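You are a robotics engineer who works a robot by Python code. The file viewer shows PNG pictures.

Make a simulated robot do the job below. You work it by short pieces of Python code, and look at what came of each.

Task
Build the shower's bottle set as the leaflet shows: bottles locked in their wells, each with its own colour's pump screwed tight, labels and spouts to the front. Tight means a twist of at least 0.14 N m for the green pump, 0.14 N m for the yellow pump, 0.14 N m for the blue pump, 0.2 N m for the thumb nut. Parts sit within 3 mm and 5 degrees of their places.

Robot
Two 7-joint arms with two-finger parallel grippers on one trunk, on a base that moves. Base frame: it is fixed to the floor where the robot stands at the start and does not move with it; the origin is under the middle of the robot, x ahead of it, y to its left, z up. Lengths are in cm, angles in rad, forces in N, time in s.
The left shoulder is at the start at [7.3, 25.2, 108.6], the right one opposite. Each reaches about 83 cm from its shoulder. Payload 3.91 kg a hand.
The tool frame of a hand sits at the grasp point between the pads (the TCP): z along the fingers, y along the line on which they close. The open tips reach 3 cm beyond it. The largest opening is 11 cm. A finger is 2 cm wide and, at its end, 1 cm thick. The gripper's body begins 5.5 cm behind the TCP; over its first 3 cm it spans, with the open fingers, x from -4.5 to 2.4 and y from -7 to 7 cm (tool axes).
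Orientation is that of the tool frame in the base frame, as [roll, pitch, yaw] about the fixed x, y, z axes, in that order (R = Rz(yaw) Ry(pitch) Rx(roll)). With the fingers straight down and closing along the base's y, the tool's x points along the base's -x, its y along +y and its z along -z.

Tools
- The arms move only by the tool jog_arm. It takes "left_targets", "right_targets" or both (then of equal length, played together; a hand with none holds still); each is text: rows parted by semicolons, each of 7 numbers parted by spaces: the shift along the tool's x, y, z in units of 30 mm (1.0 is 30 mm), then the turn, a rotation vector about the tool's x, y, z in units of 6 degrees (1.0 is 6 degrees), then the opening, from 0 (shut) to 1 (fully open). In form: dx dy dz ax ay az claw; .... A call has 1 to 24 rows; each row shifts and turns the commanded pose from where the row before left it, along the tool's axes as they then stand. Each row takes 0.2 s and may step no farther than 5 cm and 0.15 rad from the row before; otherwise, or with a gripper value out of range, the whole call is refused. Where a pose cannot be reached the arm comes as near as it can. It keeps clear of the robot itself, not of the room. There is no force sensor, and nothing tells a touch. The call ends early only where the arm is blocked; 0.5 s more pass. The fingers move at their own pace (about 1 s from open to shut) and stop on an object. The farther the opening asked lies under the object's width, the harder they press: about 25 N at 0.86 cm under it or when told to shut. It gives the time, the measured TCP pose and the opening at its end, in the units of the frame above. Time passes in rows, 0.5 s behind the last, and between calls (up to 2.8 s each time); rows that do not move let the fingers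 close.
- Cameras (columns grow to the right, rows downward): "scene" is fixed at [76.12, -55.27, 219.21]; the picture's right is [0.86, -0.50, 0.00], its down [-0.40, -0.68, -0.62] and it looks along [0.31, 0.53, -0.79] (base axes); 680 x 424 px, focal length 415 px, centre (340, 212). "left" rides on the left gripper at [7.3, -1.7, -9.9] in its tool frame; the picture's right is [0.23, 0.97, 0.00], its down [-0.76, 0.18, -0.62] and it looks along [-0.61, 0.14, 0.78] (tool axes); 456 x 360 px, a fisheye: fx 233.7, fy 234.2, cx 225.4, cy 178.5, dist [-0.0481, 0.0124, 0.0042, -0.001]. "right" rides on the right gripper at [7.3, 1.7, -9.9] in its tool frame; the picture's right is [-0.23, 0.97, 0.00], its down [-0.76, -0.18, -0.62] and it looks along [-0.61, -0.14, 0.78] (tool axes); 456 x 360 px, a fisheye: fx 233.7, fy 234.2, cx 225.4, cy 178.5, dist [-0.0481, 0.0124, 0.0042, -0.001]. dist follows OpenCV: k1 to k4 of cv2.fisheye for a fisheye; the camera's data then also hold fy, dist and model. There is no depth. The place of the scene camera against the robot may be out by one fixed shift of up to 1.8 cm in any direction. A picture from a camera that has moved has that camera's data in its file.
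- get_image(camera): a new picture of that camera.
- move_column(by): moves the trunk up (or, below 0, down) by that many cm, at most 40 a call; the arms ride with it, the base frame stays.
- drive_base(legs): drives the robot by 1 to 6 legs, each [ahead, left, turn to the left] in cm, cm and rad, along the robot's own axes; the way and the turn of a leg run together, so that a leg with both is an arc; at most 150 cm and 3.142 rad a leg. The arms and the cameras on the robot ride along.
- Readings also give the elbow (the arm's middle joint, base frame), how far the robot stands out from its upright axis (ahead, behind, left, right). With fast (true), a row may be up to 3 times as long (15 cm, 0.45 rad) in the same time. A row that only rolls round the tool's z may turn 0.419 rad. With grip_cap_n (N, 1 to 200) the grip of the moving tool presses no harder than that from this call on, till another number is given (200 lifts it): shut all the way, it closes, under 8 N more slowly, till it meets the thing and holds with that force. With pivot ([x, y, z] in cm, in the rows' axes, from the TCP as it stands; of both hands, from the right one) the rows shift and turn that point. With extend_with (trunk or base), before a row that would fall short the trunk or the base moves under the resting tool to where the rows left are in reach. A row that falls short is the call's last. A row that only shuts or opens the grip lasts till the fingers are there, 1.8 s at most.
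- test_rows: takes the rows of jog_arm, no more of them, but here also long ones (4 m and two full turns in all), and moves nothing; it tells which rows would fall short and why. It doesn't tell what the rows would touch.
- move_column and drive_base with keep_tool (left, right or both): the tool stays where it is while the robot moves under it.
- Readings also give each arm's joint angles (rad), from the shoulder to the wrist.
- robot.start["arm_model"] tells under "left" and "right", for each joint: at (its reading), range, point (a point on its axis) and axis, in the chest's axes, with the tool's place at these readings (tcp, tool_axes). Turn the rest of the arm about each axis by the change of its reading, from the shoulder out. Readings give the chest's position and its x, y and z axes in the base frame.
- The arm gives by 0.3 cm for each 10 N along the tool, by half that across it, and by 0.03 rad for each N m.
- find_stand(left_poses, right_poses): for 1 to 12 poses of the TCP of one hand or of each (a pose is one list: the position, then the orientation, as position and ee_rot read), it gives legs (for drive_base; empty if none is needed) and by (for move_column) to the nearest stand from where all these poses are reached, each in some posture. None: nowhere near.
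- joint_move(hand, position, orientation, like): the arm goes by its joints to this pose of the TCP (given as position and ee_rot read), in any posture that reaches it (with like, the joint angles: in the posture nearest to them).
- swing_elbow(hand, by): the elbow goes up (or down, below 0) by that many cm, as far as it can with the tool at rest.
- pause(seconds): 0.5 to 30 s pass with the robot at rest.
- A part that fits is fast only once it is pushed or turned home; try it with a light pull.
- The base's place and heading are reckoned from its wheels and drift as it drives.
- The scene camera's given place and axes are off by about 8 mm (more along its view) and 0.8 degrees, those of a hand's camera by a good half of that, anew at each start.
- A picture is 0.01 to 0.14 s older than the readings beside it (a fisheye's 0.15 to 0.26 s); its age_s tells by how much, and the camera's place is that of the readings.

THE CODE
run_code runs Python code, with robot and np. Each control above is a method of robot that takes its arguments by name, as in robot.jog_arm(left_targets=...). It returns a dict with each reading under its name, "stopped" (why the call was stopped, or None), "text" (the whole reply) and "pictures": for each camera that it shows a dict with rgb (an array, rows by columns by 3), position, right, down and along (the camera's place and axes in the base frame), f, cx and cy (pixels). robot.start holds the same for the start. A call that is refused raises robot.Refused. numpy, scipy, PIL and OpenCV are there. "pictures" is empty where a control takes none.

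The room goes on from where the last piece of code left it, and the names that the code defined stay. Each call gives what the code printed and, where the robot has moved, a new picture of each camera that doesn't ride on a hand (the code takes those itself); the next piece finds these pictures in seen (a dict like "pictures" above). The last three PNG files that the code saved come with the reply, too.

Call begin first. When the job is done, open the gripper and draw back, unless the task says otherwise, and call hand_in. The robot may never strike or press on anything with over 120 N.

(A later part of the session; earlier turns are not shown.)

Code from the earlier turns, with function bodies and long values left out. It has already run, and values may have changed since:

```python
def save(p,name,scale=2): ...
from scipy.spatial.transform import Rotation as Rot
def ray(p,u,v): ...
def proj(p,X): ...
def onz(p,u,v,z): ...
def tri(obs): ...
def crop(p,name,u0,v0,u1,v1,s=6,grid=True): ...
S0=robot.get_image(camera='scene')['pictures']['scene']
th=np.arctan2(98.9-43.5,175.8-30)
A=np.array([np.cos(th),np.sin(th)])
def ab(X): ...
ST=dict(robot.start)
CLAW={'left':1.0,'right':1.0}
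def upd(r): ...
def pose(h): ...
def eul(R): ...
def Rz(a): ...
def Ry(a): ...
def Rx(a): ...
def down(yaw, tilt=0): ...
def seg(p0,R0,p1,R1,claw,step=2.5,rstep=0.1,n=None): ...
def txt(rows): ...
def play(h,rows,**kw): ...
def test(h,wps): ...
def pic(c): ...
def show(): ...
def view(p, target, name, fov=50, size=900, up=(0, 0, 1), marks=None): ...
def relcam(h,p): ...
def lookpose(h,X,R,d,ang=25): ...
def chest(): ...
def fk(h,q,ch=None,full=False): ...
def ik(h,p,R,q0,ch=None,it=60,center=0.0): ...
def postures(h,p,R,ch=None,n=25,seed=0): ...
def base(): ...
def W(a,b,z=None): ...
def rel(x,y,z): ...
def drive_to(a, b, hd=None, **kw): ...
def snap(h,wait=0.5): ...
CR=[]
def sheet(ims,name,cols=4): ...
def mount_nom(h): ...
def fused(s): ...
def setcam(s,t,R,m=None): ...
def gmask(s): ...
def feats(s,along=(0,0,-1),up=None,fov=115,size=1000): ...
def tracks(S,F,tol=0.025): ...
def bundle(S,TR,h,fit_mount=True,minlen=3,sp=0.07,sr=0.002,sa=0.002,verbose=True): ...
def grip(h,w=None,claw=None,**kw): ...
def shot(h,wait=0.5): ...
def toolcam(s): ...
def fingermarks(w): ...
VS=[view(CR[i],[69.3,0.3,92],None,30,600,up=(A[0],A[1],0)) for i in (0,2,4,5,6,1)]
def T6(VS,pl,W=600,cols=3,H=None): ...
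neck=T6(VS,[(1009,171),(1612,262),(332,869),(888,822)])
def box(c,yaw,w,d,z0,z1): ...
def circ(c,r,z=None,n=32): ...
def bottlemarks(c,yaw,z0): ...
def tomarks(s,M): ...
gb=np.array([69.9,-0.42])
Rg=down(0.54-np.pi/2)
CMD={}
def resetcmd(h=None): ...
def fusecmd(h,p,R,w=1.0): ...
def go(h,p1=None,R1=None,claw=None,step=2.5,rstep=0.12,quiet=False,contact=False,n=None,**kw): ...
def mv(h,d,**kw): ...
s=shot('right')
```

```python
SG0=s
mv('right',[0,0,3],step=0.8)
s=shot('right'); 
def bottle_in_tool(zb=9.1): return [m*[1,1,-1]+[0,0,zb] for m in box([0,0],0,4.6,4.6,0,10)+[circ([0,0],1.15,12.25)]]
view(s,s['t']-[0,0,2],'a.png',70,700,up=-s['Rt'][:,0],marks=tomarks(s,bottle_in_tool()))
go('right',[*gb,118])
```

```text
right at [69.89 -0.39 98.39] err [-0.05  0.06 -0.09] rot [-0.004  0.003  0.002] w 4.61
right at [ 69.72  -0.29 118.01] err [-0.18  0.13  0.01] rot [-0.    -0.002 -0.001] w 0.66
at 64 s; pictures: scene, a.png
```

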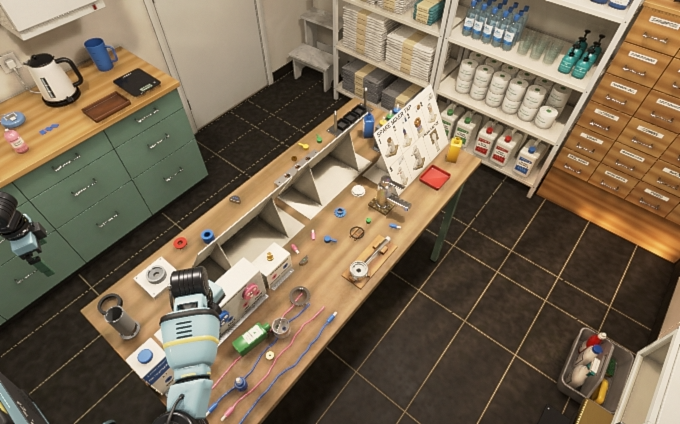

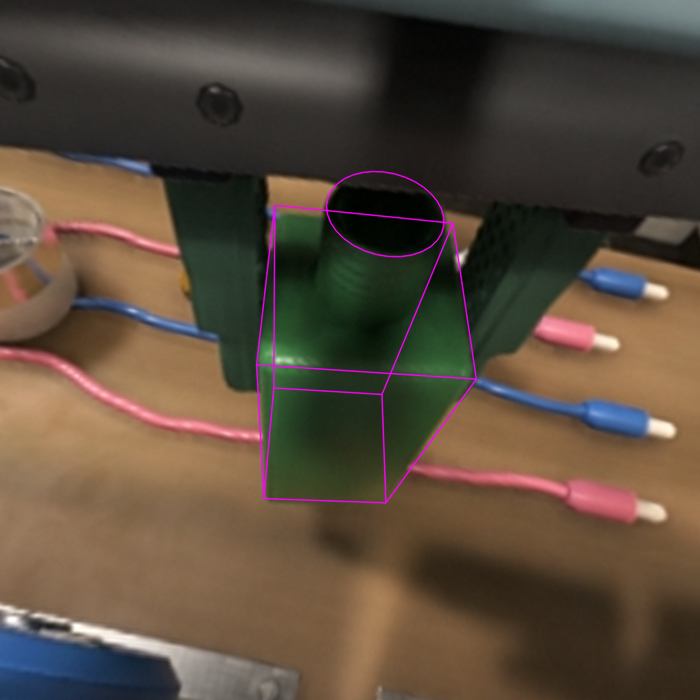

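```python
print(ST['text'])
r=upd(robot.pause(seconds=1)); print(ST['right_grip_width'])
S1=pic('scene'); crop(S1,'a.png',180,270,350,424,6)
crop(S0,'b.png',180,270,350,424,6)
s=shot('right'); view(s,[76,2,88],'c.png',60,900,up=(A[0],A[1],0))
```

```text
time: 64.3
left_position: [36.48, 38.38, 123.98]
left_ee_rot: [3.139, 0.002, -3.093]
left_grip_width: 10.99
left_joint angles: [-0.119, 2.36, 0.538, 2.117, 2.304, -1.318, 0.473]
left_elbow: [8.03, 48.92, 148.56]
right_position: [69.72, -0.29, 118.01]
right_ee_rot: [-3.141, 0.002, 2.111]
right_grip_width: 0.66
right_joint angles: [1.89, 0.588, -1.492, 1.457, -1.447, 1.761, -0.876]
right_elbow: [57.17, -27.63, 130.88]
right joints allow a turn about the tool's z of: [3.84, -2.094]
trunk travel left (down, up): [-50.9, 0.5]
robot x, y, heading: [14.84, 0.44, 0.347]
stands out: [56.9, 28.0, 55.5, 48.2]
chest position: [14.0, 0.41, 125.86]
chest axes: [[0.9297, 0.3386, -0.1451], [-0.3422, 0.9396, 0.0], [0.1363, 0.0497, 0.9894]]
0.01
at 66 s; pictures: scene, a.png, b.png, c.png
```

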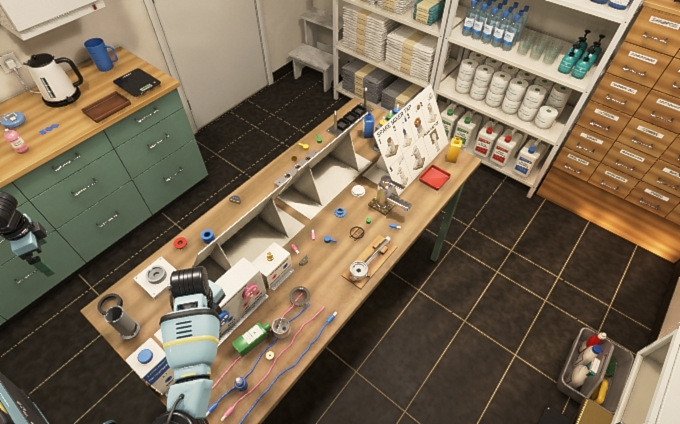

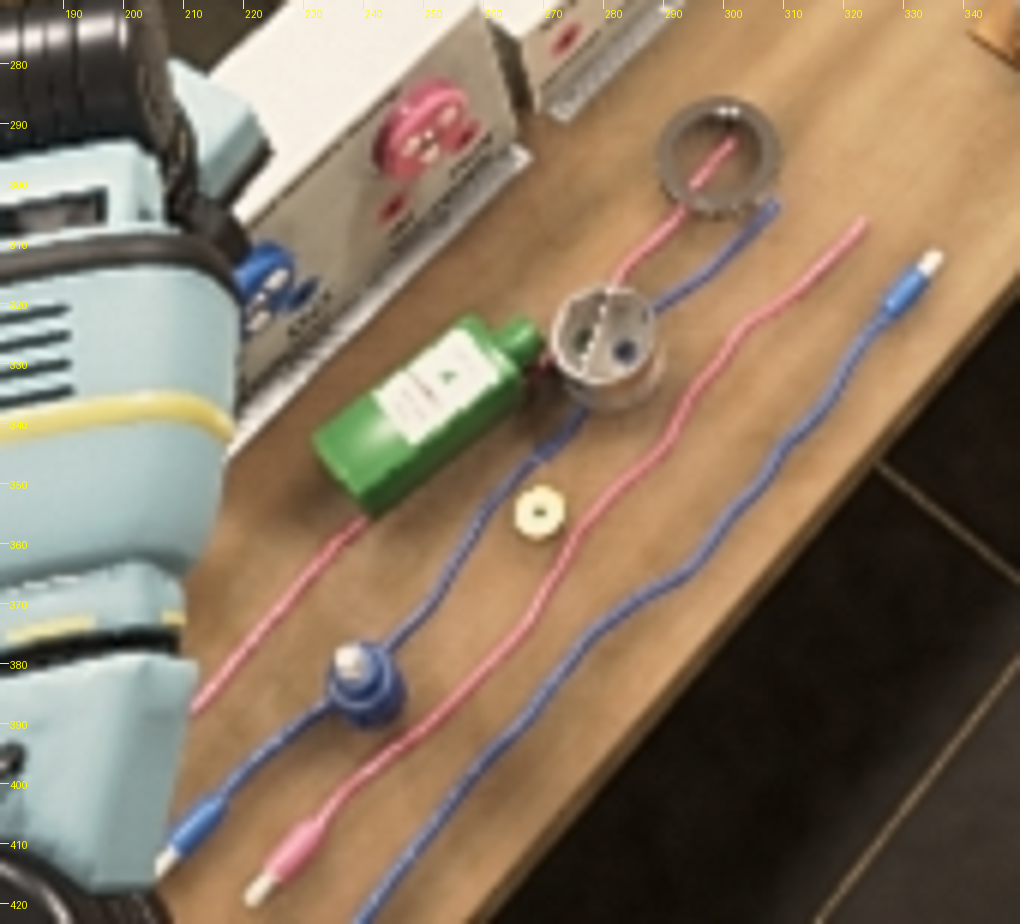

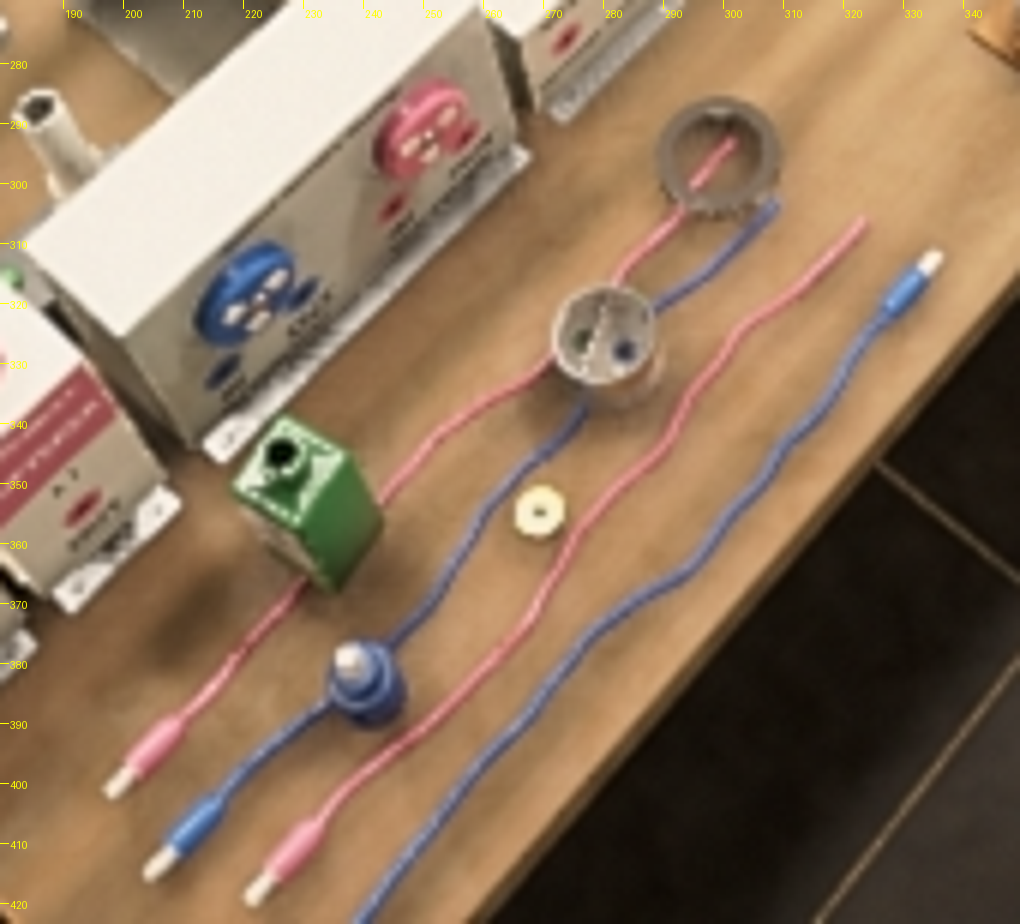

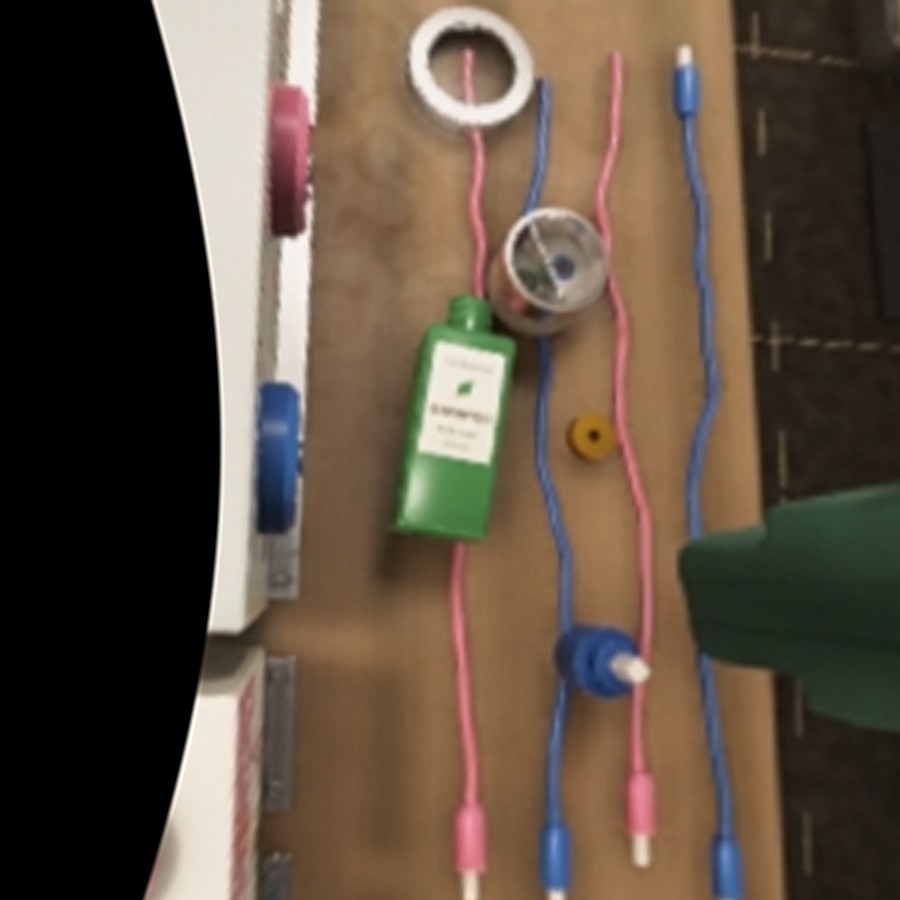

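```python
grip('right',claw=1,grip_cap_n=200)
Xb=[77,1,89]; VB=[]
for yaw,tilt,d in [(th,-0.1,32),(-1.2,-0.2,33),(th-np.pi,-0.3,31)]:
    R=down(yaw,tilt); p=lookpose('right',Xb,R,d); t=test('right',[(p,R)])['text']; print(p,t)
    if 'every row' in t:
        go('right',p,R,rstep=0.14); VB.append(shot('right'))
VS=[view(s,Xb,None,45,600,up=(A[0],A[1],0)) for s in VB]
sheet([v['rgb'] for v in VS],'a.png',3); print(ST['right_joint angles'])
```

```text
right width 10.98
[ 72.828  -0.013 108.554] every row is in reach
right at [ 72.89  -0.15 108.53] err [ 0.06 -0.14 -0.02] rot [-0.    -0.003  0.004] w 10.98
[ 76.65    3.568 109.851] every row is in reach
right at [ 76.63   3.6  109.8 ] err [-0.02  0.03 -0.05] rot [-0.006 -0.001 -0.004] w 10.98
[ 77.31    0.621 108.022] every row is in reach
right at [ 77.15   0.76 107.99] err [-0.16  0.14 -0.03] rot [ 0.001 -0.007 -0.004] w 10.98
[1.742, 0.616, -1.595, 1.445, -1.777, 1.358, 0.838]
at 77 s; pictures: scene, a.png
```

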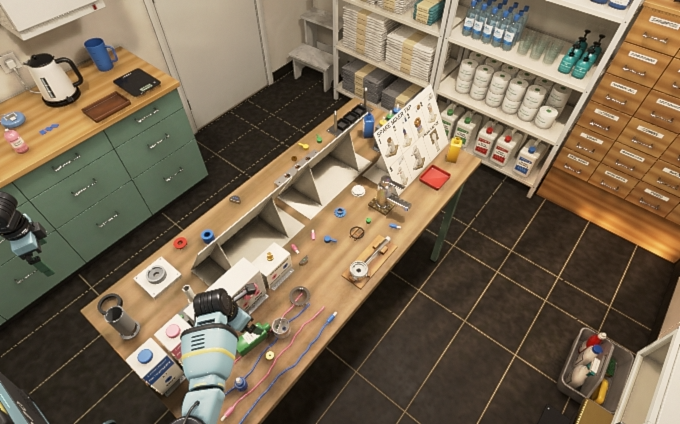

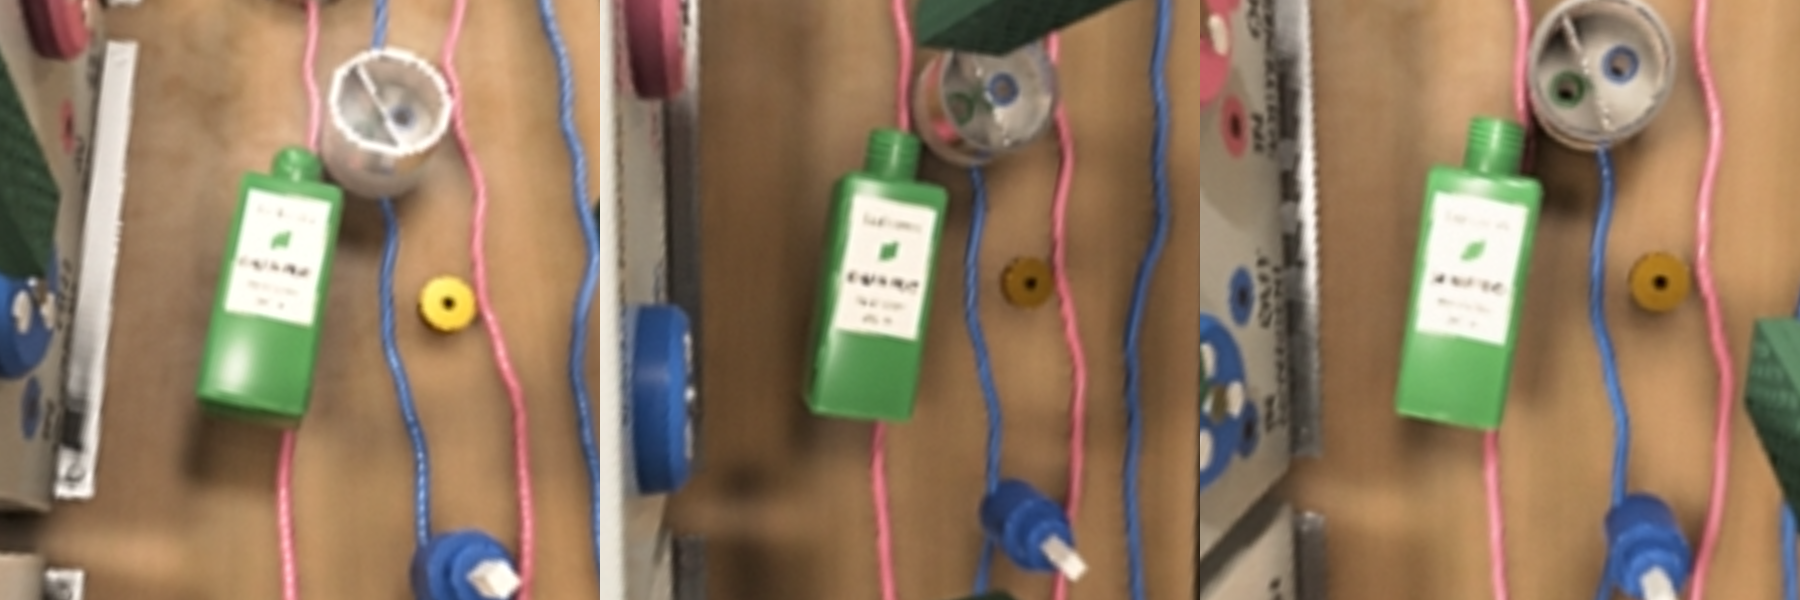

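```python
res={}
for k,pl in {'labTL':[(251,189),(853,195),(1436,193)],'labTR':[(330,202),(936,208),(1528,205)],'labBL':[(224,309),(836,328),(1414,332)],'labBR':[(310,325),(921,343),(1506,345)],
 'botL':[(197,401),(811,414),(1396,414)],'botR':[(302,417),(911,421),(1500,429)],'cup':[(390,101),(1602,64)],'cart':[(494,579),(1072,567)],'leaf':[(281,240),(890,251),(1474,250)],'flange':[(96,497),(1322,456)]}.items():
    X,e=T6(VS,pl); res[k]=X; print(k,X,ab(X),np.abs(e).max())
print(ab(tri([(S0,199.5,324.5),(CR[4],*proj(CR[4],onz(CR[4],228,100,100)))])[0]))
print('dispenser top corner (scene, z=101.5):',ab(onz(S0,199.5,324.5,101.5)),ab(onz(S0,259,271,101.5)), 'blue pump',ab(onz(S0,222,319,95)))
```

```text
labTL [80.383  4.834 90.639] [ 33.364 -54.04   90.639] 2.7
labTR [81.212  1.303 90.582] [ 32.884 -57.635  90.582] 0.6
labBL [74.831  3.684 90.883] [ 27.766 -53.143  90.883] 2.4
labBR [75.554  0.054 90.831] [ 27.152 -56.794  90.831] 2.5
botL [71.039  3.281 90.189] [ 24.077 -52.173  90.189] 1.9
botR [72.05  -0.98  90.184] [ 23.509 -56.515  90.184] 2.6
cup [87.206  0.538 90.627] [ 38.216 -60.48   90.627] 0.9
cart [68.693 -8.998 93.276] [ 17.523 -62.818  93.276] 3.4
leaf [78.737  2.625 90.568] [ 31.04  -55.521  90.568] 1.7
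flange [66.24   6.284 86.114] [ 20.658 -47.661  86.114] 3.0
[ 18.371 -49.165 110.413]
dispenser top corner (scene, z=101.5): [ 20.653 -44.769 101.5  ] [ 44.559 -45.376 101.5  ] blue pump [ 27.008 -45.333  95.   ]
at 77 s; pictures: none, as the robot has not moved
```

```python
Xh=W(27,-47,95)
VS2=[view(s,Xh,None,40,500,up=(A[0],A[1],0)) for s in [VB[0],VB[1],VB[2],CR[5],CR[6],CR[7]]]
sheet([v['rgb'] for v in VS2],'a.png',3)
for s in VB: print(ab(s['position']))
```

```text
[ 18.166 -54.33  118.97 ]
[ 30.912 -48.551 120.839]
[ 32.969 -58.346 119.554]
at 77 s; pictures: a.png
```

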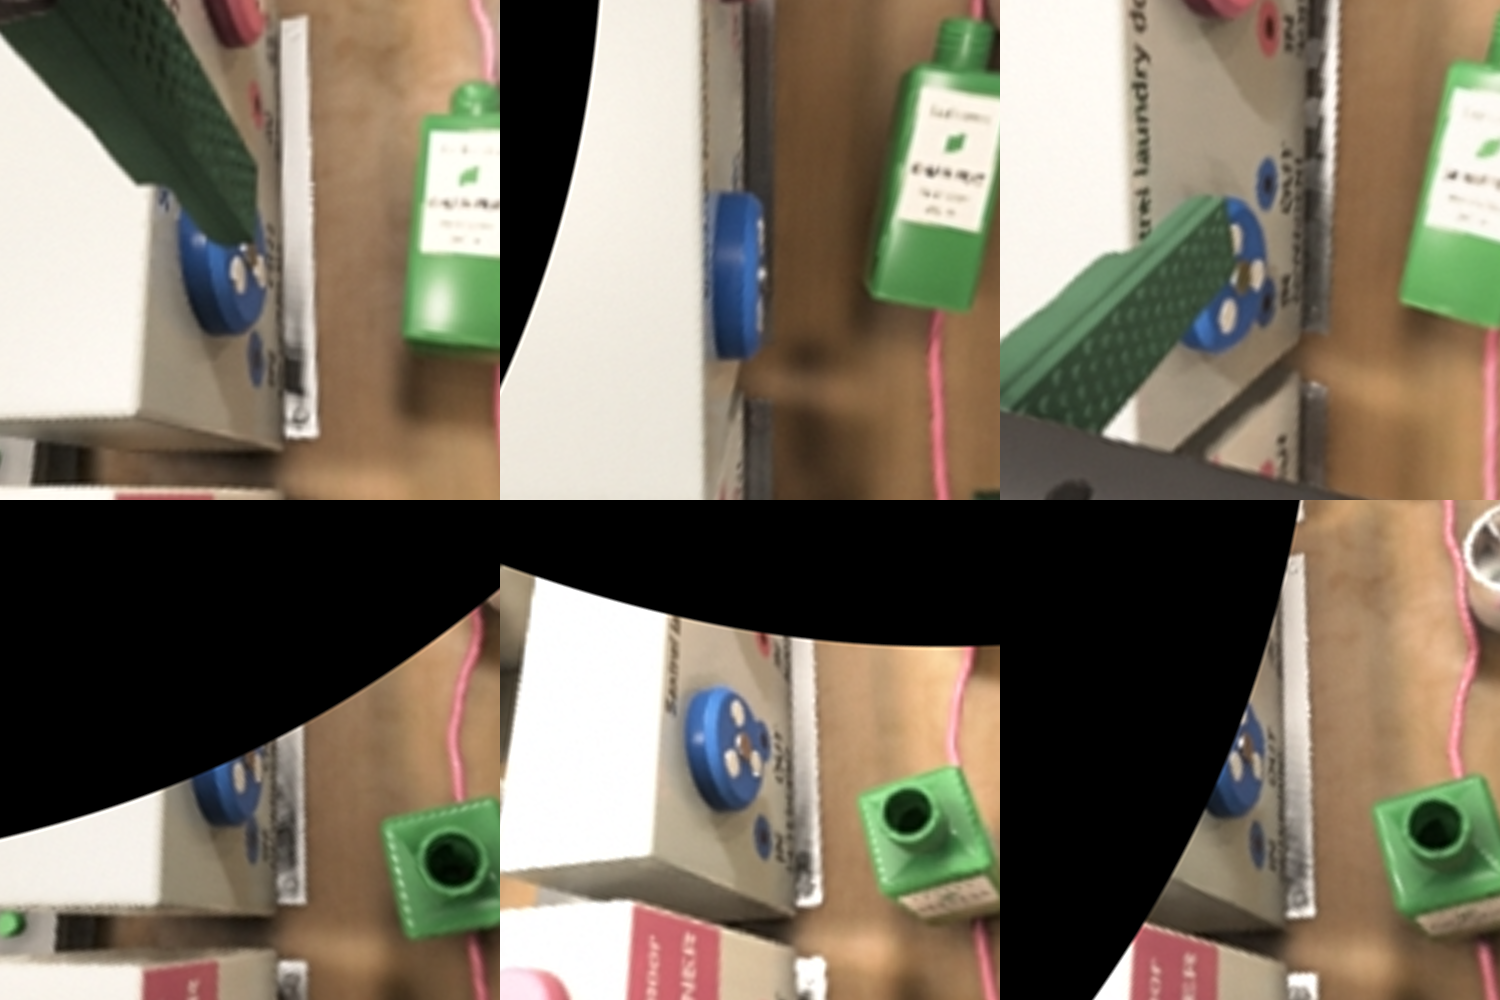

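```python
for k,pl in {'hub':[(251,258),(763,274),(1243,274),(745,747),(1244,745)],'corner':[(136,414),(158,904),(650,856)]}.items():
    X,e=T6(VS2,pl,500); print(k,X,ab(X),np.abs(e).max())
hb=0.21; ub=np.array([np.cos(hb),np.sin(hb),0]); bot=np.array([71.55,1.15,88.4])-0.1*ub
for s_ in (5,6,7): print(s_,ab(bot+s_*ub))
tl=np.radians(15)
Rp=down(hb-np.pi,tl)   # camera on the far side, fingers lean toward the bottle's foot
P=bot+6.5*ub; P[2]=89.7
Rset=Rz(th)@Ry(-np.pi/2)@Rz(-hb)@Rp
print(Rp,Rset)
Pset=W(9,-54.5,86.1+6.5)
wp=[(P-Rp[:,2]*10,Rp),(P,Rp),(P+[0,0,8],Rp),(W(14,-55,104),Rz(th)@Ry(-np.pi/4)@Rz(-hb)@Rp),(W(9,-54.5,100),Rset),(Pset,Rset),(Pset-Rset[:,2]*7,Rset)]
print(test('right',wp)['text'])
q=ST['right_joint angles']
for p,R in wp:
    q,e,m=ik('right',p,R,q,center=0.02); print(q,round(e,4),round(m,2),ab(fk('right',q,full=True)[2][3]))
```

```text
hub [71.522  8.482 96.67 ] [ 26.376 -47.483  96.67 ] 7.7
corner [ 65.16    7.722 101.952] [ 20.159 -45.933 101.952] 1.1
5 [ 28.641 -55.094  88.4  ]
6 [ 29.629 -55.247  88.4  ]
7 [ 30.617 -55.399  88.4  ]
[[ 0.945  0.208 -0.253]
 [ 0.201 -0.978 -0.054]
 [-0.259  0.    -0.966]] [[ 0.242  0.355  0.903]
 [ 0.092 -0.935  0.343]
 [ 0.966  0.    -0.259]]
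right hand would fall short: row 1, 2, 3, 5, 6, 7 (row 1: the arm is stretched; short by 1.6 cm and 0.105 rad; another posture of the arm reaches the last pose; with extend_with the robot looks for a place from which the rows are in reach)
[ 1.603 -0.048 -1.668  0.035 -1.417  1.701  0.224] 0.0816 0.0 [  4.358 -55.739 121.573]
[ 1.447 -0.054 -1.642  0.035 -1.459  1.552  0.223] 0.0631 0.0 [  3.333 -55.531 116.603]
[ 1.578  0.016 -1.697  0.187 -1.391  1.66   0.308] 0.0026 0.15 [  4.432 -57.901 120.643]
[ 1.701  0.878 -1.731  2.223 -2.206  1.343  1.435] 0.0 0.29 [ -5.355 -83.917 124.77 ]
[ 1.988  0.143 -2.566  2.439 -2.862  1.86   2.821] 0.2685 0.0 [  4.03  -63.446 132.078]
[ 1.792  0.072 -2.566  2.256 -2.862  1.868  2.895] 0.3779 0.0 [  4.838 -61.095 125.641]
[ 1.743 -0.054 -2.566  2.445 -2.862  2.007  3.002] 0.4594 0.0 [  4.688 -56.903 123.985]
at 77 s; pictures: scene
```

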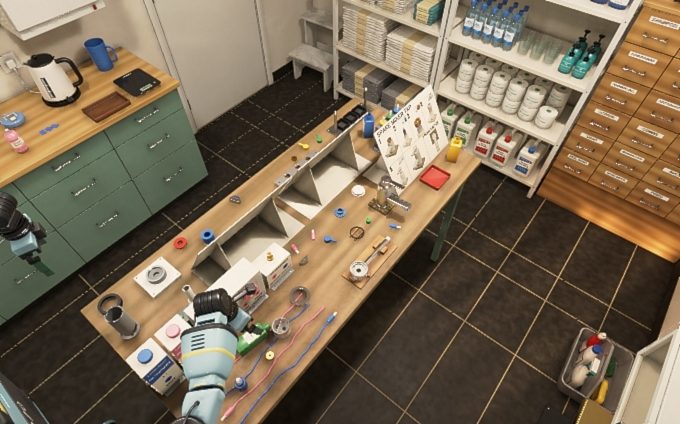

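```python
r=upd(robot.move_column(by=-12,keep_tool='both')); resetcmd(); show()
tl=np.radians(12)
Rp=down(hb-np.pi,tl)
vb=np.array([-ub[1],ub[0],0])
P=bot+6.5*ub-0.3*vb; P[2]=89.7
wp=[(P-Rp[:,2]*14,Rp),(P,Rp),(P+[0,0,8],Rp)]
print(test('right',wp)['text'])
q=ST['right_joint angles']
for p,R in wp:
    q,e,m=ik('right',p,R,q,center=0.02); print(q,round(e,4),round(m,2),ab(fk('right',q,full=True)[2][3]))
```

```text
time 79.0
left_position [36.46, 38.38, 124.09]
left_ee_rot [3.137, 0.002, -3.093]
left_grip_width 10.99
left_joint angles [0.417, 2.32, 0.726, 1.979, 2.501, -1.702, 0.49]
left_elbow [8.13, 49.7, 136.78]
right_position [77.33, 0.75, 108.13]
right_ee_rot [3.141, -0.306, 0.364]
right_grip_width 10.98
right_joint angles [2.21, 0.695, -1.386, 1.641, -1.679, 1.663, 0.916]
right_elbow [62.16, -29.07, 117.25]
trunk travel left (down, up) [-38.9, 12.5]
robot x, y, heading [14.84, 0.44, 0.347]
stands out [64.5, 29.4, 56.3, 51.5]
chest position [19.55, 2.52, 113.61]
every row is in reach
[ 2.34   0.331 -1.903  0.871 -1.087  1.739  0.644] 0.0 0.27 [  8.331 -68.374 120.932]
[ 2.104  0.453 -1.82   1.137 -1.281  1.532  0.788] 0.0 0.48 [  8.123 -72.206 113.549]
[ 2.274  0.448 -1.877  1.141 -1.153  1.616  0.784] 0.0 0.39 [  7.612 -72.063 118.657]
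at 79 s; pictures: scene
```

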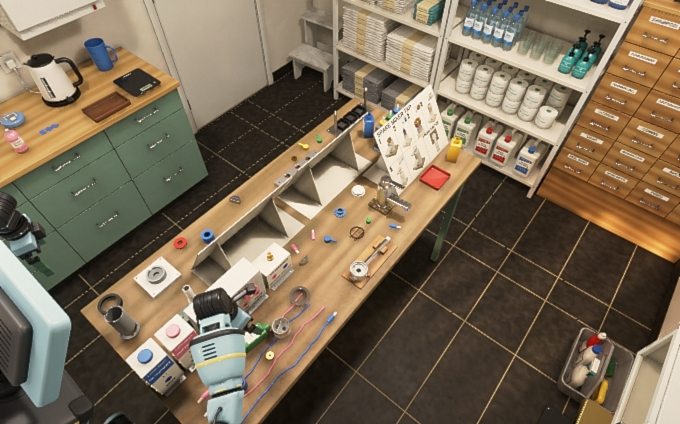

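```python
def lying(bot,hb):
    R=Rz(hb)@Ry(np.pi/2); return [m@R.T+bot for m in box([0,0],0,4.6,4.6,0,10)+[circ([0,0],1.15,12.25)]]
go('right',P-Rp[:,2]*14,Rp,claw=6.6/11)
go('right',P-Rp[:,2]*7,Rp,step=1.5)
s=shot('right'); fusecmd('right',s['t'],s['Rt'])
M=lying(bot,hb)+[m@Rp.T+P for m in fingermarks(6.6)]
view(s,P,'a.png',80,900,up=-s['Rt'][:,0],marks=M)
S1=pic('scene'); crop(S1,'b.png',160,250,330,404,6)
```

```text
right at [ 80.74   2.73 103.12] err [ 0.02 -0.07 -0.27] rot [ 0.002  0.005 -0.003] w 6.59
right at [79.17  2.26 96.58] err [-0.13 -0.23  0.03] rot [ 0.     0.003 -0.002] w 6.59
at 82 s; pictures: scene, a.png, b.png
```

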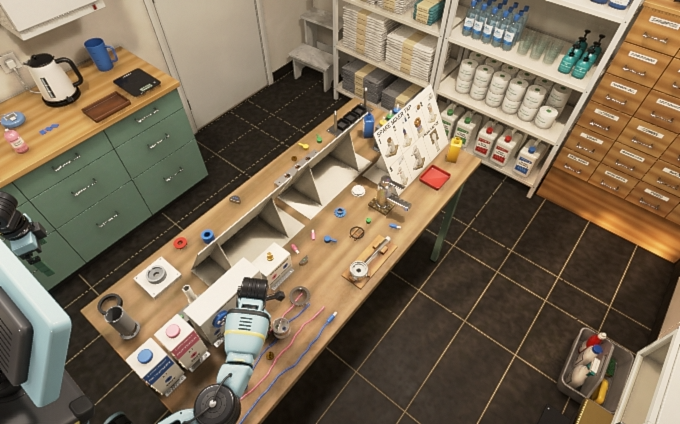

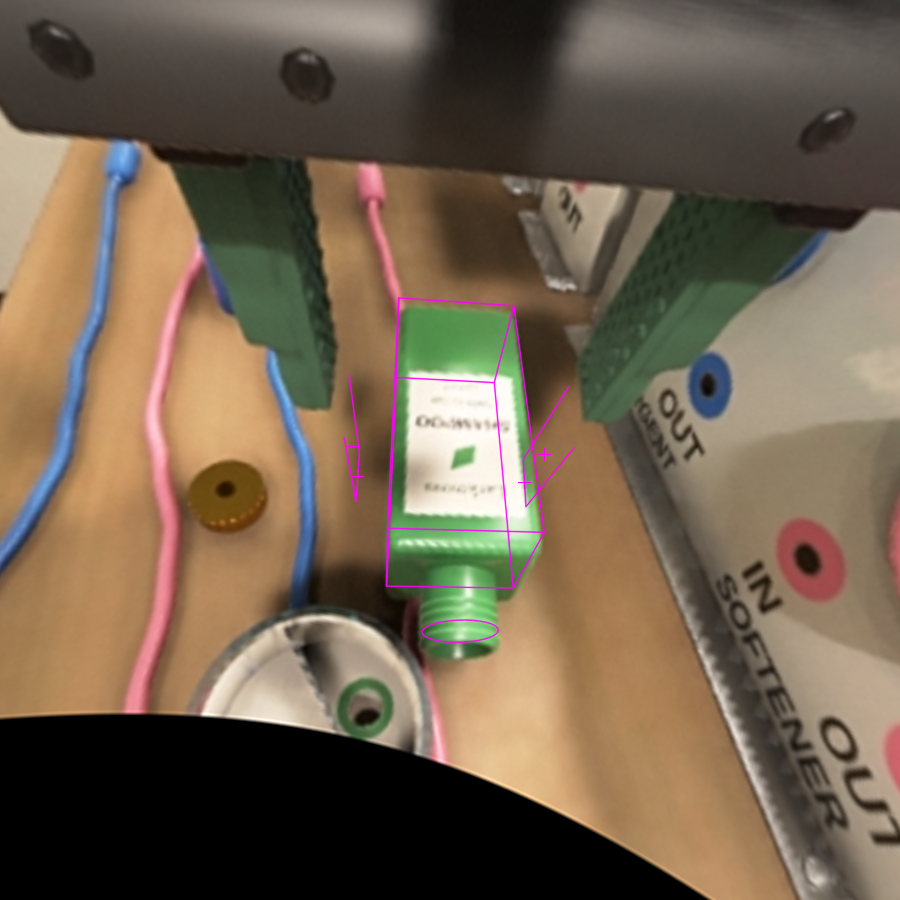

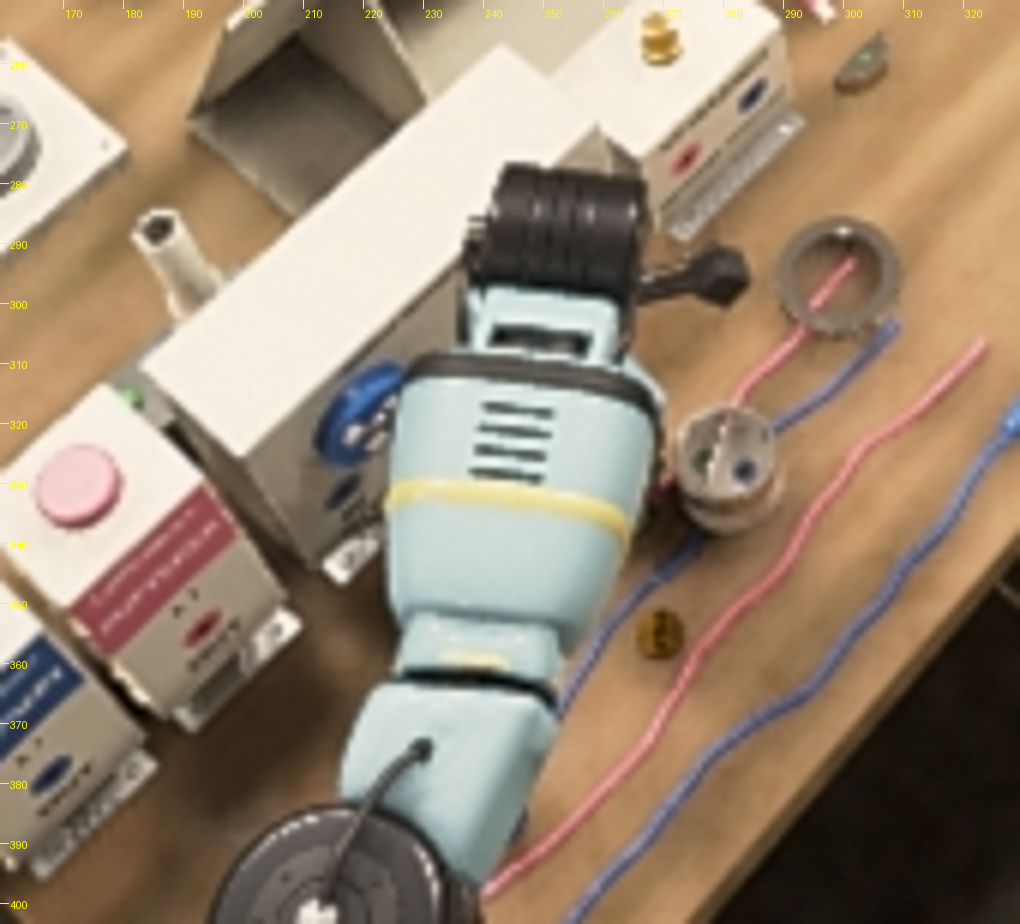

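```python
P=P+0.3*ub
go('right',P-Rp[:,2]*3,Rp,step=1)
go('right',P,Rp,step=0.7)
grip('right',claw=0)
s0=shot('right')
mv('right',[0,0,2],step=0.5)
s1=shot('right'); upd(robot.pause(seconds=5)); s2=shot('right'); print(s0['w'],s1['w'],s2['w'])
sheet([view(toolcam(s),[0,0,1],None,70,550,up=(-1,0,0))['rgb'] for s in (s0,s1,s2)],'a.png',3)
```

```text
right at [78.7   2.49 92.68] err [-0.08  0.11  0.05] rot [ 0.001  0.003 -0.002] w 6.59
right at [78.21  2.31 89.68] err [ 0.04  0.06 -0.02] rot [-0.004 -0.005  0.   ] w 6.59
right width 4.56
right at [78.26  2.22 91.84] err [ 0.09 -0.04  0.14] rot [-0.004 -0.004  0.   ] w 4.56
4.56 4.56 4.56
at 94 s; pictures: scene, a.png
```

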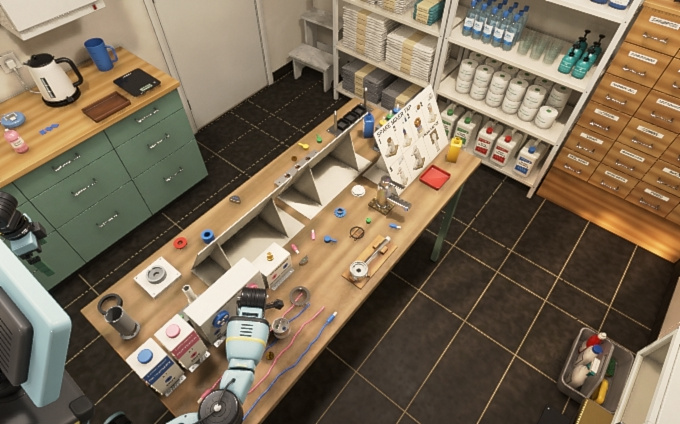

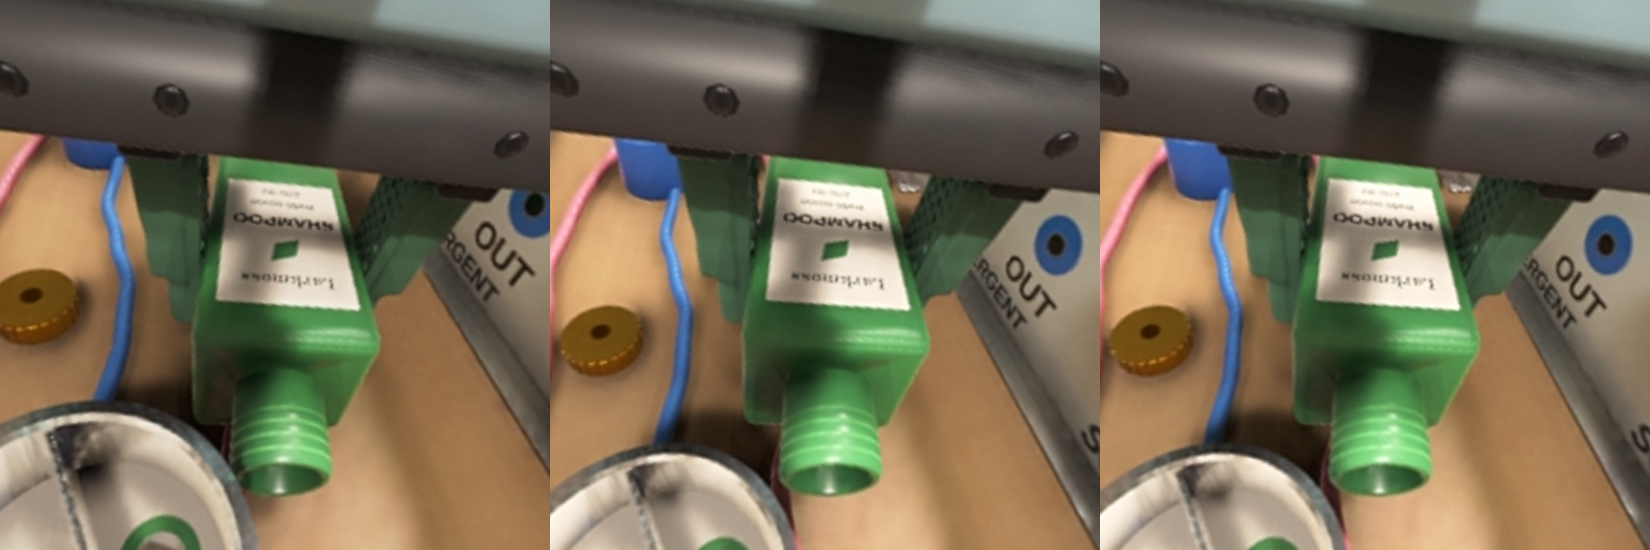

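```python
SG1=s2; Rp_real=s0['Rt']; P_real=s0['t']
def carry(h,p1=None,R1=None,step=1.0,rstep=0.06,chunk=6,**kw):
    p,R,_=CMD[h]; p=p.copy(); R=R.copy(); p1=p if p1 is None else np.array(p1,float); R1=R if R1 is None else R1
    w0=ST[h+'_grip_width']; rv=Rot.from_matrix(R.T@R1).as_rotvec()
    n=int(max(1,np.ceil(np.linalg.norm(p1-p)/step),np.ceil(np.linalg.norm(rv)/rstep))); k=int(np.ceil(n/chunk))
    for i in range(1,k+1):
        pt=p+(p1-p)*i/k
        r=go(h,pt,R@Rot.from_rotvec(rv*i/k).as_matrix(),step=step,rstep=rstep,quiet=(i<k),**kw)
        if abs(ST[h+'_grip_width']-w0)>0.25: print('!! width changed',ST[h+'_grip_width']); return False
        if r['stopped'] or np.linalg.norm(pose(h)[0]-pt)>0.8: print('!! short'); return False
    return True
ok=carry('right',W(27,-57,100),step=0.8)
ok=ok and carry('right',W(18,-58,105),step=1.0)
Rset=Rz(th)@Ry(-np.pi/2)@Rz(-hb)@Rp
Rmid=Rz(th)@Ry(-np.pi/4)@Rz(-hb)@Rp
for tgt in [W(22,-58,112),W(28,-60,116),W(28,-45,120)]:
    print(test('right',[((tgt+CMD['right'][0])/2,Rmid),(tgt,Rset)])['text'])
    for o in postures('right',tgt,Rset,n=15): print(o[0],round(o[1],2),ab(o[2]))
show()
```

```text
right at [ 75.55  -0.23 100.09] err [ 0.06 -0.04  0.09] rot [-0.003 -0.004  0.   ] w 4.56
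right at [ 67.38  -4.33 105.06] err [-0.05 -0.01  0.06] rot [-0.003  0.004 -0.   ] w 4.56
every row is in reach
[ 1.656  0.969 -0.963  2.484 -2.83   1.524  1.211] 0.03 [ -3.197 -86.263 105.495]
[ 1.685  0.981 -0.996  2.484  0.316 -1.517 -1.91 ] 0.03 [ -3.285 -86.471 106.091]
[ 1.047 -0.188 -0.012  2.484 -0.126 -1.673  2.999] 0.0 [ -2.774 -53.975  85.976]
[ 0.059  2.566  0.416  2.484  0.31  -1.118 -0.783] 0.0 [ -8.486 -77.248 136.947]
every row is in reach
[ 1.812  0.966 -1.001  2.251  0.436 -1.36  -2.008] 0.26 [ -2.295 -86.169 108.519]
[-0.208  2.242  0.824  2.252  0.47  -1.043 -1.34 ] 0.26 [ -7.036 -84.845 128.001]
[ 1.777  0.952 -0.959  2.251 -2.711  1.371  1.11 ] 0.15 [ -2.11  -85.917 107.813]
[ 1.511  0.78  -0.617  2.251 -2.777  1.472  0.868] 0.09 [ -0.497 -82.417 101.215]
[ 1.252 -0.191  0.096  2.252 -0.089 -1.635  2.946] 0.06 [  2.138 -54.256  90.505]
every row is in reach
[ 2.098  0.513 -1.222  2.091  0.409 -1.662 -1.858] 0.34 [  7.437 -74.247 114.282]
[ 2.17   0.533 -1.301  2.091 -2.693  1.634  1.347] 0.17 [  6.987 -74.764 116.197]
[ 1.33  -0.401 -0.259  2.091  2.682  1.625  0.008] 0.0 [  2.016 -46.576  94.037]
time 100.0
left_position [36.52, 38.36, 124.03]
left_ee_rot [3.139, 0.002, -3.093]
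left_grip_width 10.99
left_joint angles [0.428, 2.328, 0.73, 1.963, 2.51, -1.714, 0.485]
left_elbow [8.68, 49.37, 136.34]
right_position [67.38, -4.33, 105.06]
right_ee_rot [3.137, 0.212, 0.209]
right_grip_width 4.56
right_joint angles [2.271, 0.778, -1.513, 1.73, -1.196, 1.841, 1.155]
right_elbow [61.1, -31.89, 117.76]
trunk travel left (down, up) [-38.9, 12.5]
robot x, y, heading [14.84, 0.44, 0.347]
stands out [59.3, 29.6, 56.1, 53.3]
chest position [19.8, 2.48, 113.08]
at 100 s; pictures: scene
```

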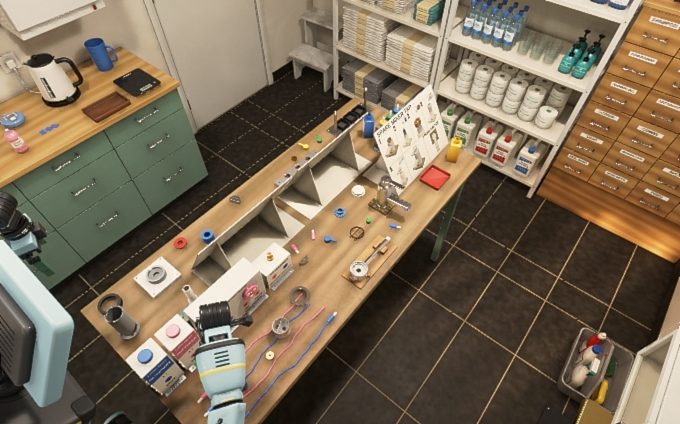

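```python
ok=carry('right',rel(42,-18,110),step=1.0)
r=upd(robot.move_column(by=12)); resetcmd(); show()
hd=base()[2]
pl=rel(40,20,128); Rl=down(hd,np.radians(55))
for o in postures('left',pl,Rl,n=25): print(o[0],round(o[1],2),ab(o[2]))
```

```text
right at [ 60.65  -2.19 109.92] err [ 0.19  0.01 -0.08] rot [-0.002  0.003 -0.   ] w 4.56
time 104.9
left_position [36.71, 38.43, 135.82]
left_ee_rot [3.14, -0.004, -3.093]
left_grip_width 10.99
left_joint angles [-0.021, 2.447, 0.634, 1.838, 2.487, -1.606, 0.353]
left_elbow [6.94, 45.82, 151.2]
right_position [60.59, -2.08, 121.82]
right_ee_rot [3.141, 0.208, 0.209]
right_grip_width 4.56
right_joint angles [1.866, 0.642, -1.326, 1.665, -1.206, 1.958, 1.274]
right_elbow [56.72, -29.4, 130.65]
trunk travel left (down, up) [-50.9, 0.5]
robot x, y, heading [14.85, 0.44, 0.347]
stands out [53.6, 28.0, 53.2, 50.2]
chest position [14.23, 0.55, 125.87]
[ 1.868  0.886 -1.166  2.459  1.061 -1.772  1.414] 0.05 [ -4.599  14.343 130.197]
[ 2.098  0.927 -1.415  2.459 -2.031  1.633 -1.654] 0.05 [ -6.759  15.184 134.278]
[-0.213  2.395  0.82   2.459  1.218 -1.068  1.732] 0.05 [-16.313  11.443 149.11 ]
at 105 s; pictures: scene
```

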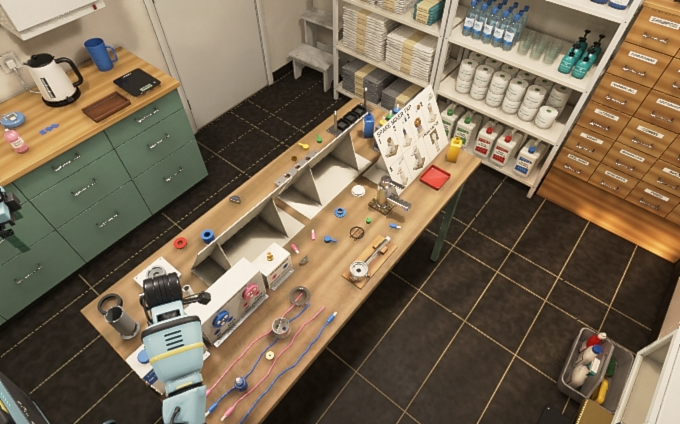

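```python
def torel(X):
    bx,by,h=base(); return Rz(-h)@(np.array(X)-[bx,by,0])
for q in [(0.9,0.15,0,1.9,0,-1.0,0),(0.7,0.1,0,2.1,0,-1.5,0),(0.8,0.15,-0.2,2.0,0,-1.6,0),(0.6,0.1,-0.2,2.1,0,-1.6,0),(0.6,0.1,-0.2,2.1,0,1.0,0)]:
    p,R,Pj,AX=fk('left',q,full=True); print(q,'tcp',torel(p),'elbow',torel(Pj[3]),'wrist',torel(Pj[5]),'z',Rz(-base()[2])@R[:,2],'x',Rz(-base()[2])@R[:,0])
```

```text
(0.9, 0.15, 0, 1.9, 0, -1.0, 0) tcp [ 62.031  31.339 130.907] elbow [ 26.042  30.552 103.608] wrist [ 43.186  29.53  129.253] z [0.992 0.095 0.087] x [ 0.075  0.117 -0.99 ]
(0.7, 0.1, 0, 2.1, 0, -1.5, 0) tcp [ 55.745  29.244 116.968] elbow [21.299 28.891 98.967] wrist [ 38.422  27.639 124.615] z [ 0.911  0.085 -0.403] x [-0.408  0.055 -0.911]
(0.8, 0.15, -0.2, 2.0, 0, -1.6, 0) tcp [ 57.374  23.959 116.202] elbow [ 23.734  29.958 101.147] wrist [ 40.969  22.761 125.719] z [ 0.863  0.063 -0.501] x [-0.501  0.238 -0.832]
(0.6, 0.1, -0.2, 2.1, 0, -1.6, 0) tcp [ 53.236  21.401 108.919] elbow [18.516 28.291 97.03 ] wrist [ 37.868  21.503 120.097] z [ 0.809 -0.005 -0.588] x [-0.573  0.22  -0.789]
(0.6, 0.1, -0.2, 2.1, 0, 1.0, 0) tcp [ 30.31   19.434 137.409] elbow [18.516 28.291 97.03 ] wrist [ 37.868  21.503 120.097] z [-0.398 -0.109  0.911] x [ 0.908 -0.191  0.373]
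at 105 s; pictures: none, as the robot has not moved
```

```python
def jmove(h,p,R,like=None):
    kw={} if like is None else {'like':[float(x) for x in like]}
    r=upd(robot.joint_move(hand=h,position=[float(x) for x in p],orientation=eul(R),**kw)); resetcmd(h)
    print(h,'at',ST[h+'_position'],'q',ST[h+'_joint angles'],'elbow',ST[h+'_elbow']); return r
QPARK=(0.85,0.15,-0.2,2.25,0,-1.7,0)
p,R=fk('left',QPARK); print(torel(p),Rz(-base()[2])@R[:,2])
r=jmove('left',p,R,QPARK); print(r['text'])
```

```text
[ 51.869  22.888 124.682] [ 0.946  0.027 -0.324]
left at [55.8, 39.59, 124.83] q [1.806, 0.953, -1.494, 2.238, 0.501, -1.365, 1.15] elbow [18.85, 55.86, 127.95]
time: 110.5
left_position: [55.8, 39.59, 124.83]
left_ee_rot: [2.517, 1.154, 2.853]
left_grip_width: 10.99
left_joint angles: [1.806, 0.953, -1.494, 2.238, 0.501, -1.365, 1.15]
left_elbow: [18.85, 55.86, 127.95]
right_position: [60.57, -2.28, 121.98]
right_ee_rot: [3.134, 0.208, 0.209]
right_grip_width: 4.56
right_joint angles: [1.855, 0.637, -1.319, 1.66, -1.211, 1.969, 1.276]
right_elbow: [56.81, -29.34, 130.49]
trunk travel left (down, up): [-50.9, 0.5]
robot x, y, heading: [14.84, 0.44, 0.347]
stands out: [55.0, 28.0, 57.2, 50.0]
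chest position: [13.84, 0.4, 125.97]
chest axes: [[0.9301, 0.3388, -0.1421], [-0.3423, 0.9396, 0.0], [0.1335, 0.0486, 0.9899]]
at 110 s; pictures: scene
```

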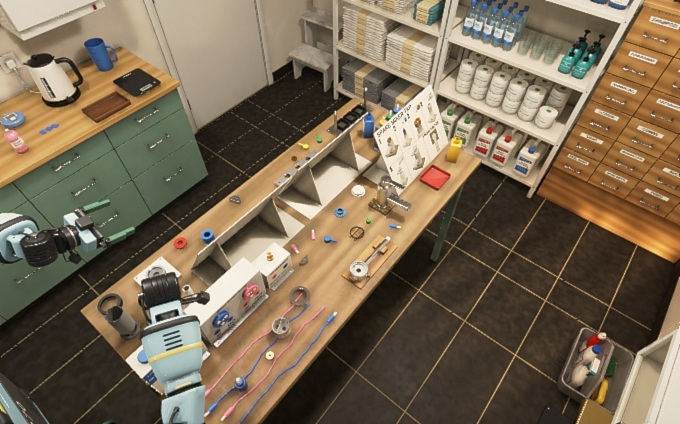

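```python
r=upd(robot.swing_elbow(hand='left',by=-25)); resetcmd('left'); print(ST['left_joint angles'],torel(ST['left_elbow']),ST['stands out']); print(r['text'].split('\n')[-1])
s=shot('left'); view(s,W(80,40,125),'a.png',110,(1000,800))
```

```text
[0.876, 0.26, -0.269, 2.241, 0.065, -1.691, 0.119] [ 25.246  33.172 103.56 ] [55.0, 28.0, 39.4, 50.1]
chest axes: [[0.9297, 0.3387, -0.1446], [-0.3423, 0.9396, 0.0004], [0.1361, 0.0491, 0.9895]]
at 113 s; pictures: scene, a.png
```

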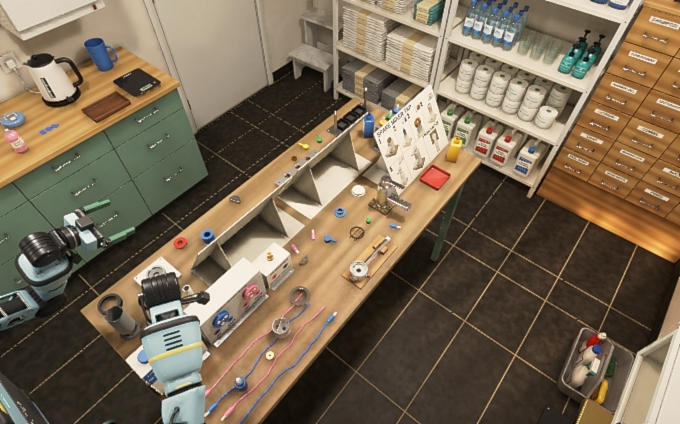

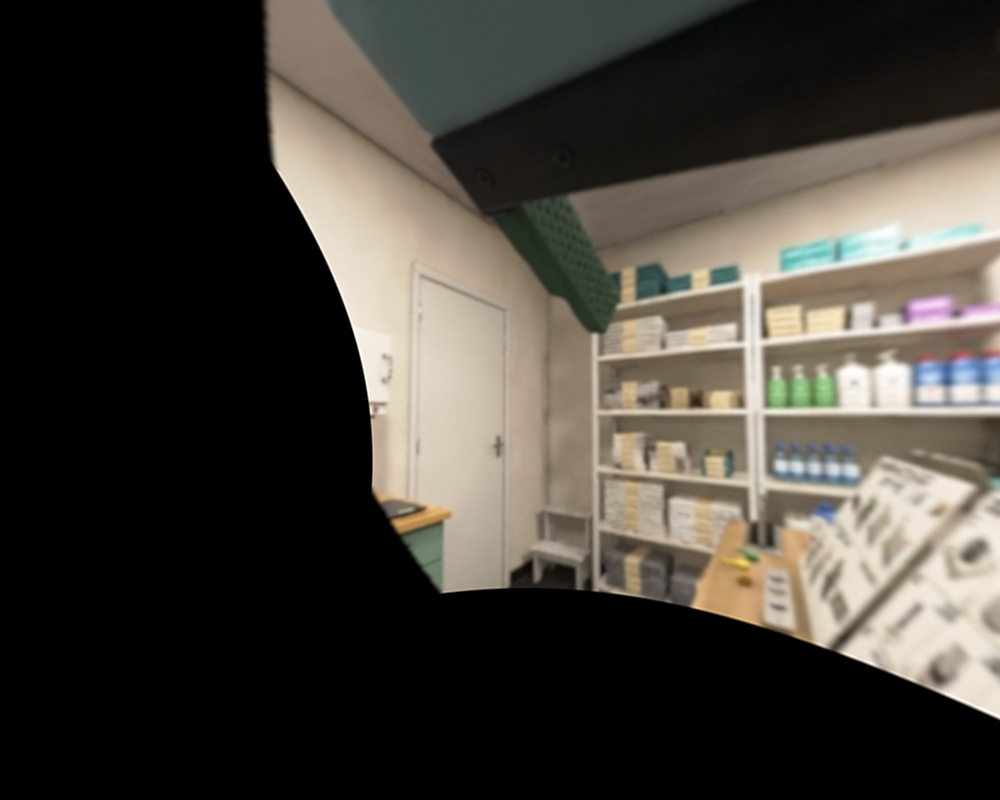

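```python
r=drive_to(-31,39); print(ST['right_grip_width'])
if not r['stopped']:
    r=drive_to(5,39,-np.pi/2); print(ST['right_grip_width'])
resetcmd(); show()
```

```text
base [-30.266  37.859] hd -0.036 [55.0, 28.0, 39.6, 49.9]
4.56
base [ 4.668 38.92 ] hd -1.518 [55.0, 28.0, 39.6, 50.0]
4.56
time 126.0
left_position [62.26, 43.61, 124.69]
left_ee_rot [2.499, 1.154, 1.334]
left_grip_width 10.99
left_joint angles [0.878, 0.262, -0.272, 2.241, 0.061, -1.691, 0.124]
left_elbow [60.82, 72.65, 103.67]
right_position [20.87, 36.16, 122.0]
right_ee_rot [3.135, 0.208, -1.291]
right_grip_width 4.56
right_joint angles [1.859, 0.637, -1.318, 1.662, -1.21, 1.969, 1.278]
right_elbow [-6.68, 37.85, 130.53]
trunk travel left (down, up) [-50.9, 0.5]
robot x, y, heading [20.54, 81.54, -1.155]
stands out [55.0, 28.0, 39.6, 50.0]
chest position [20.27, 82.66, 125.89]
at 126 s; pictures: scene
```

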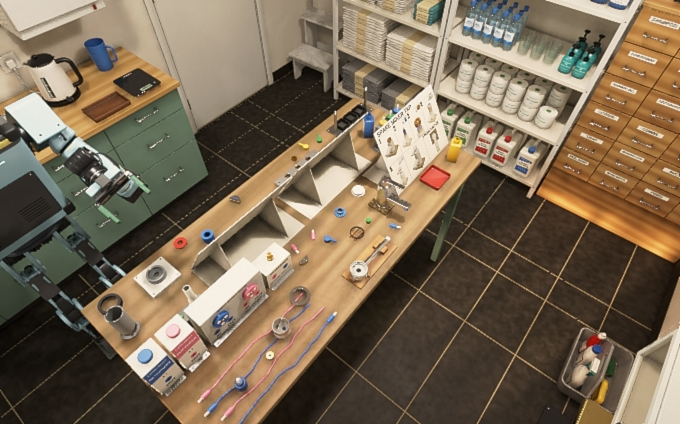

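```python
r=drive_to(8,43,-np.pi/2)
r=drive_to(78,43); print(ST['right_grip_width']); resetcmd()
s=shot('left'); print(ab(s['position'])); Vl=view(s,W(100,-20,105),'a.png',80,(1200,900))
```

```text
base [ 8.365 42.736] hd -1.570 [54.9, 28.0, 39.6, 50.0]
base [77.058 43.057] hd -1.581 [55.0, 28.0, 39.6, 50.0]
4.56
[ 98.676   3.106 120.741]
at 135 s; pictures: scene, a.png
```

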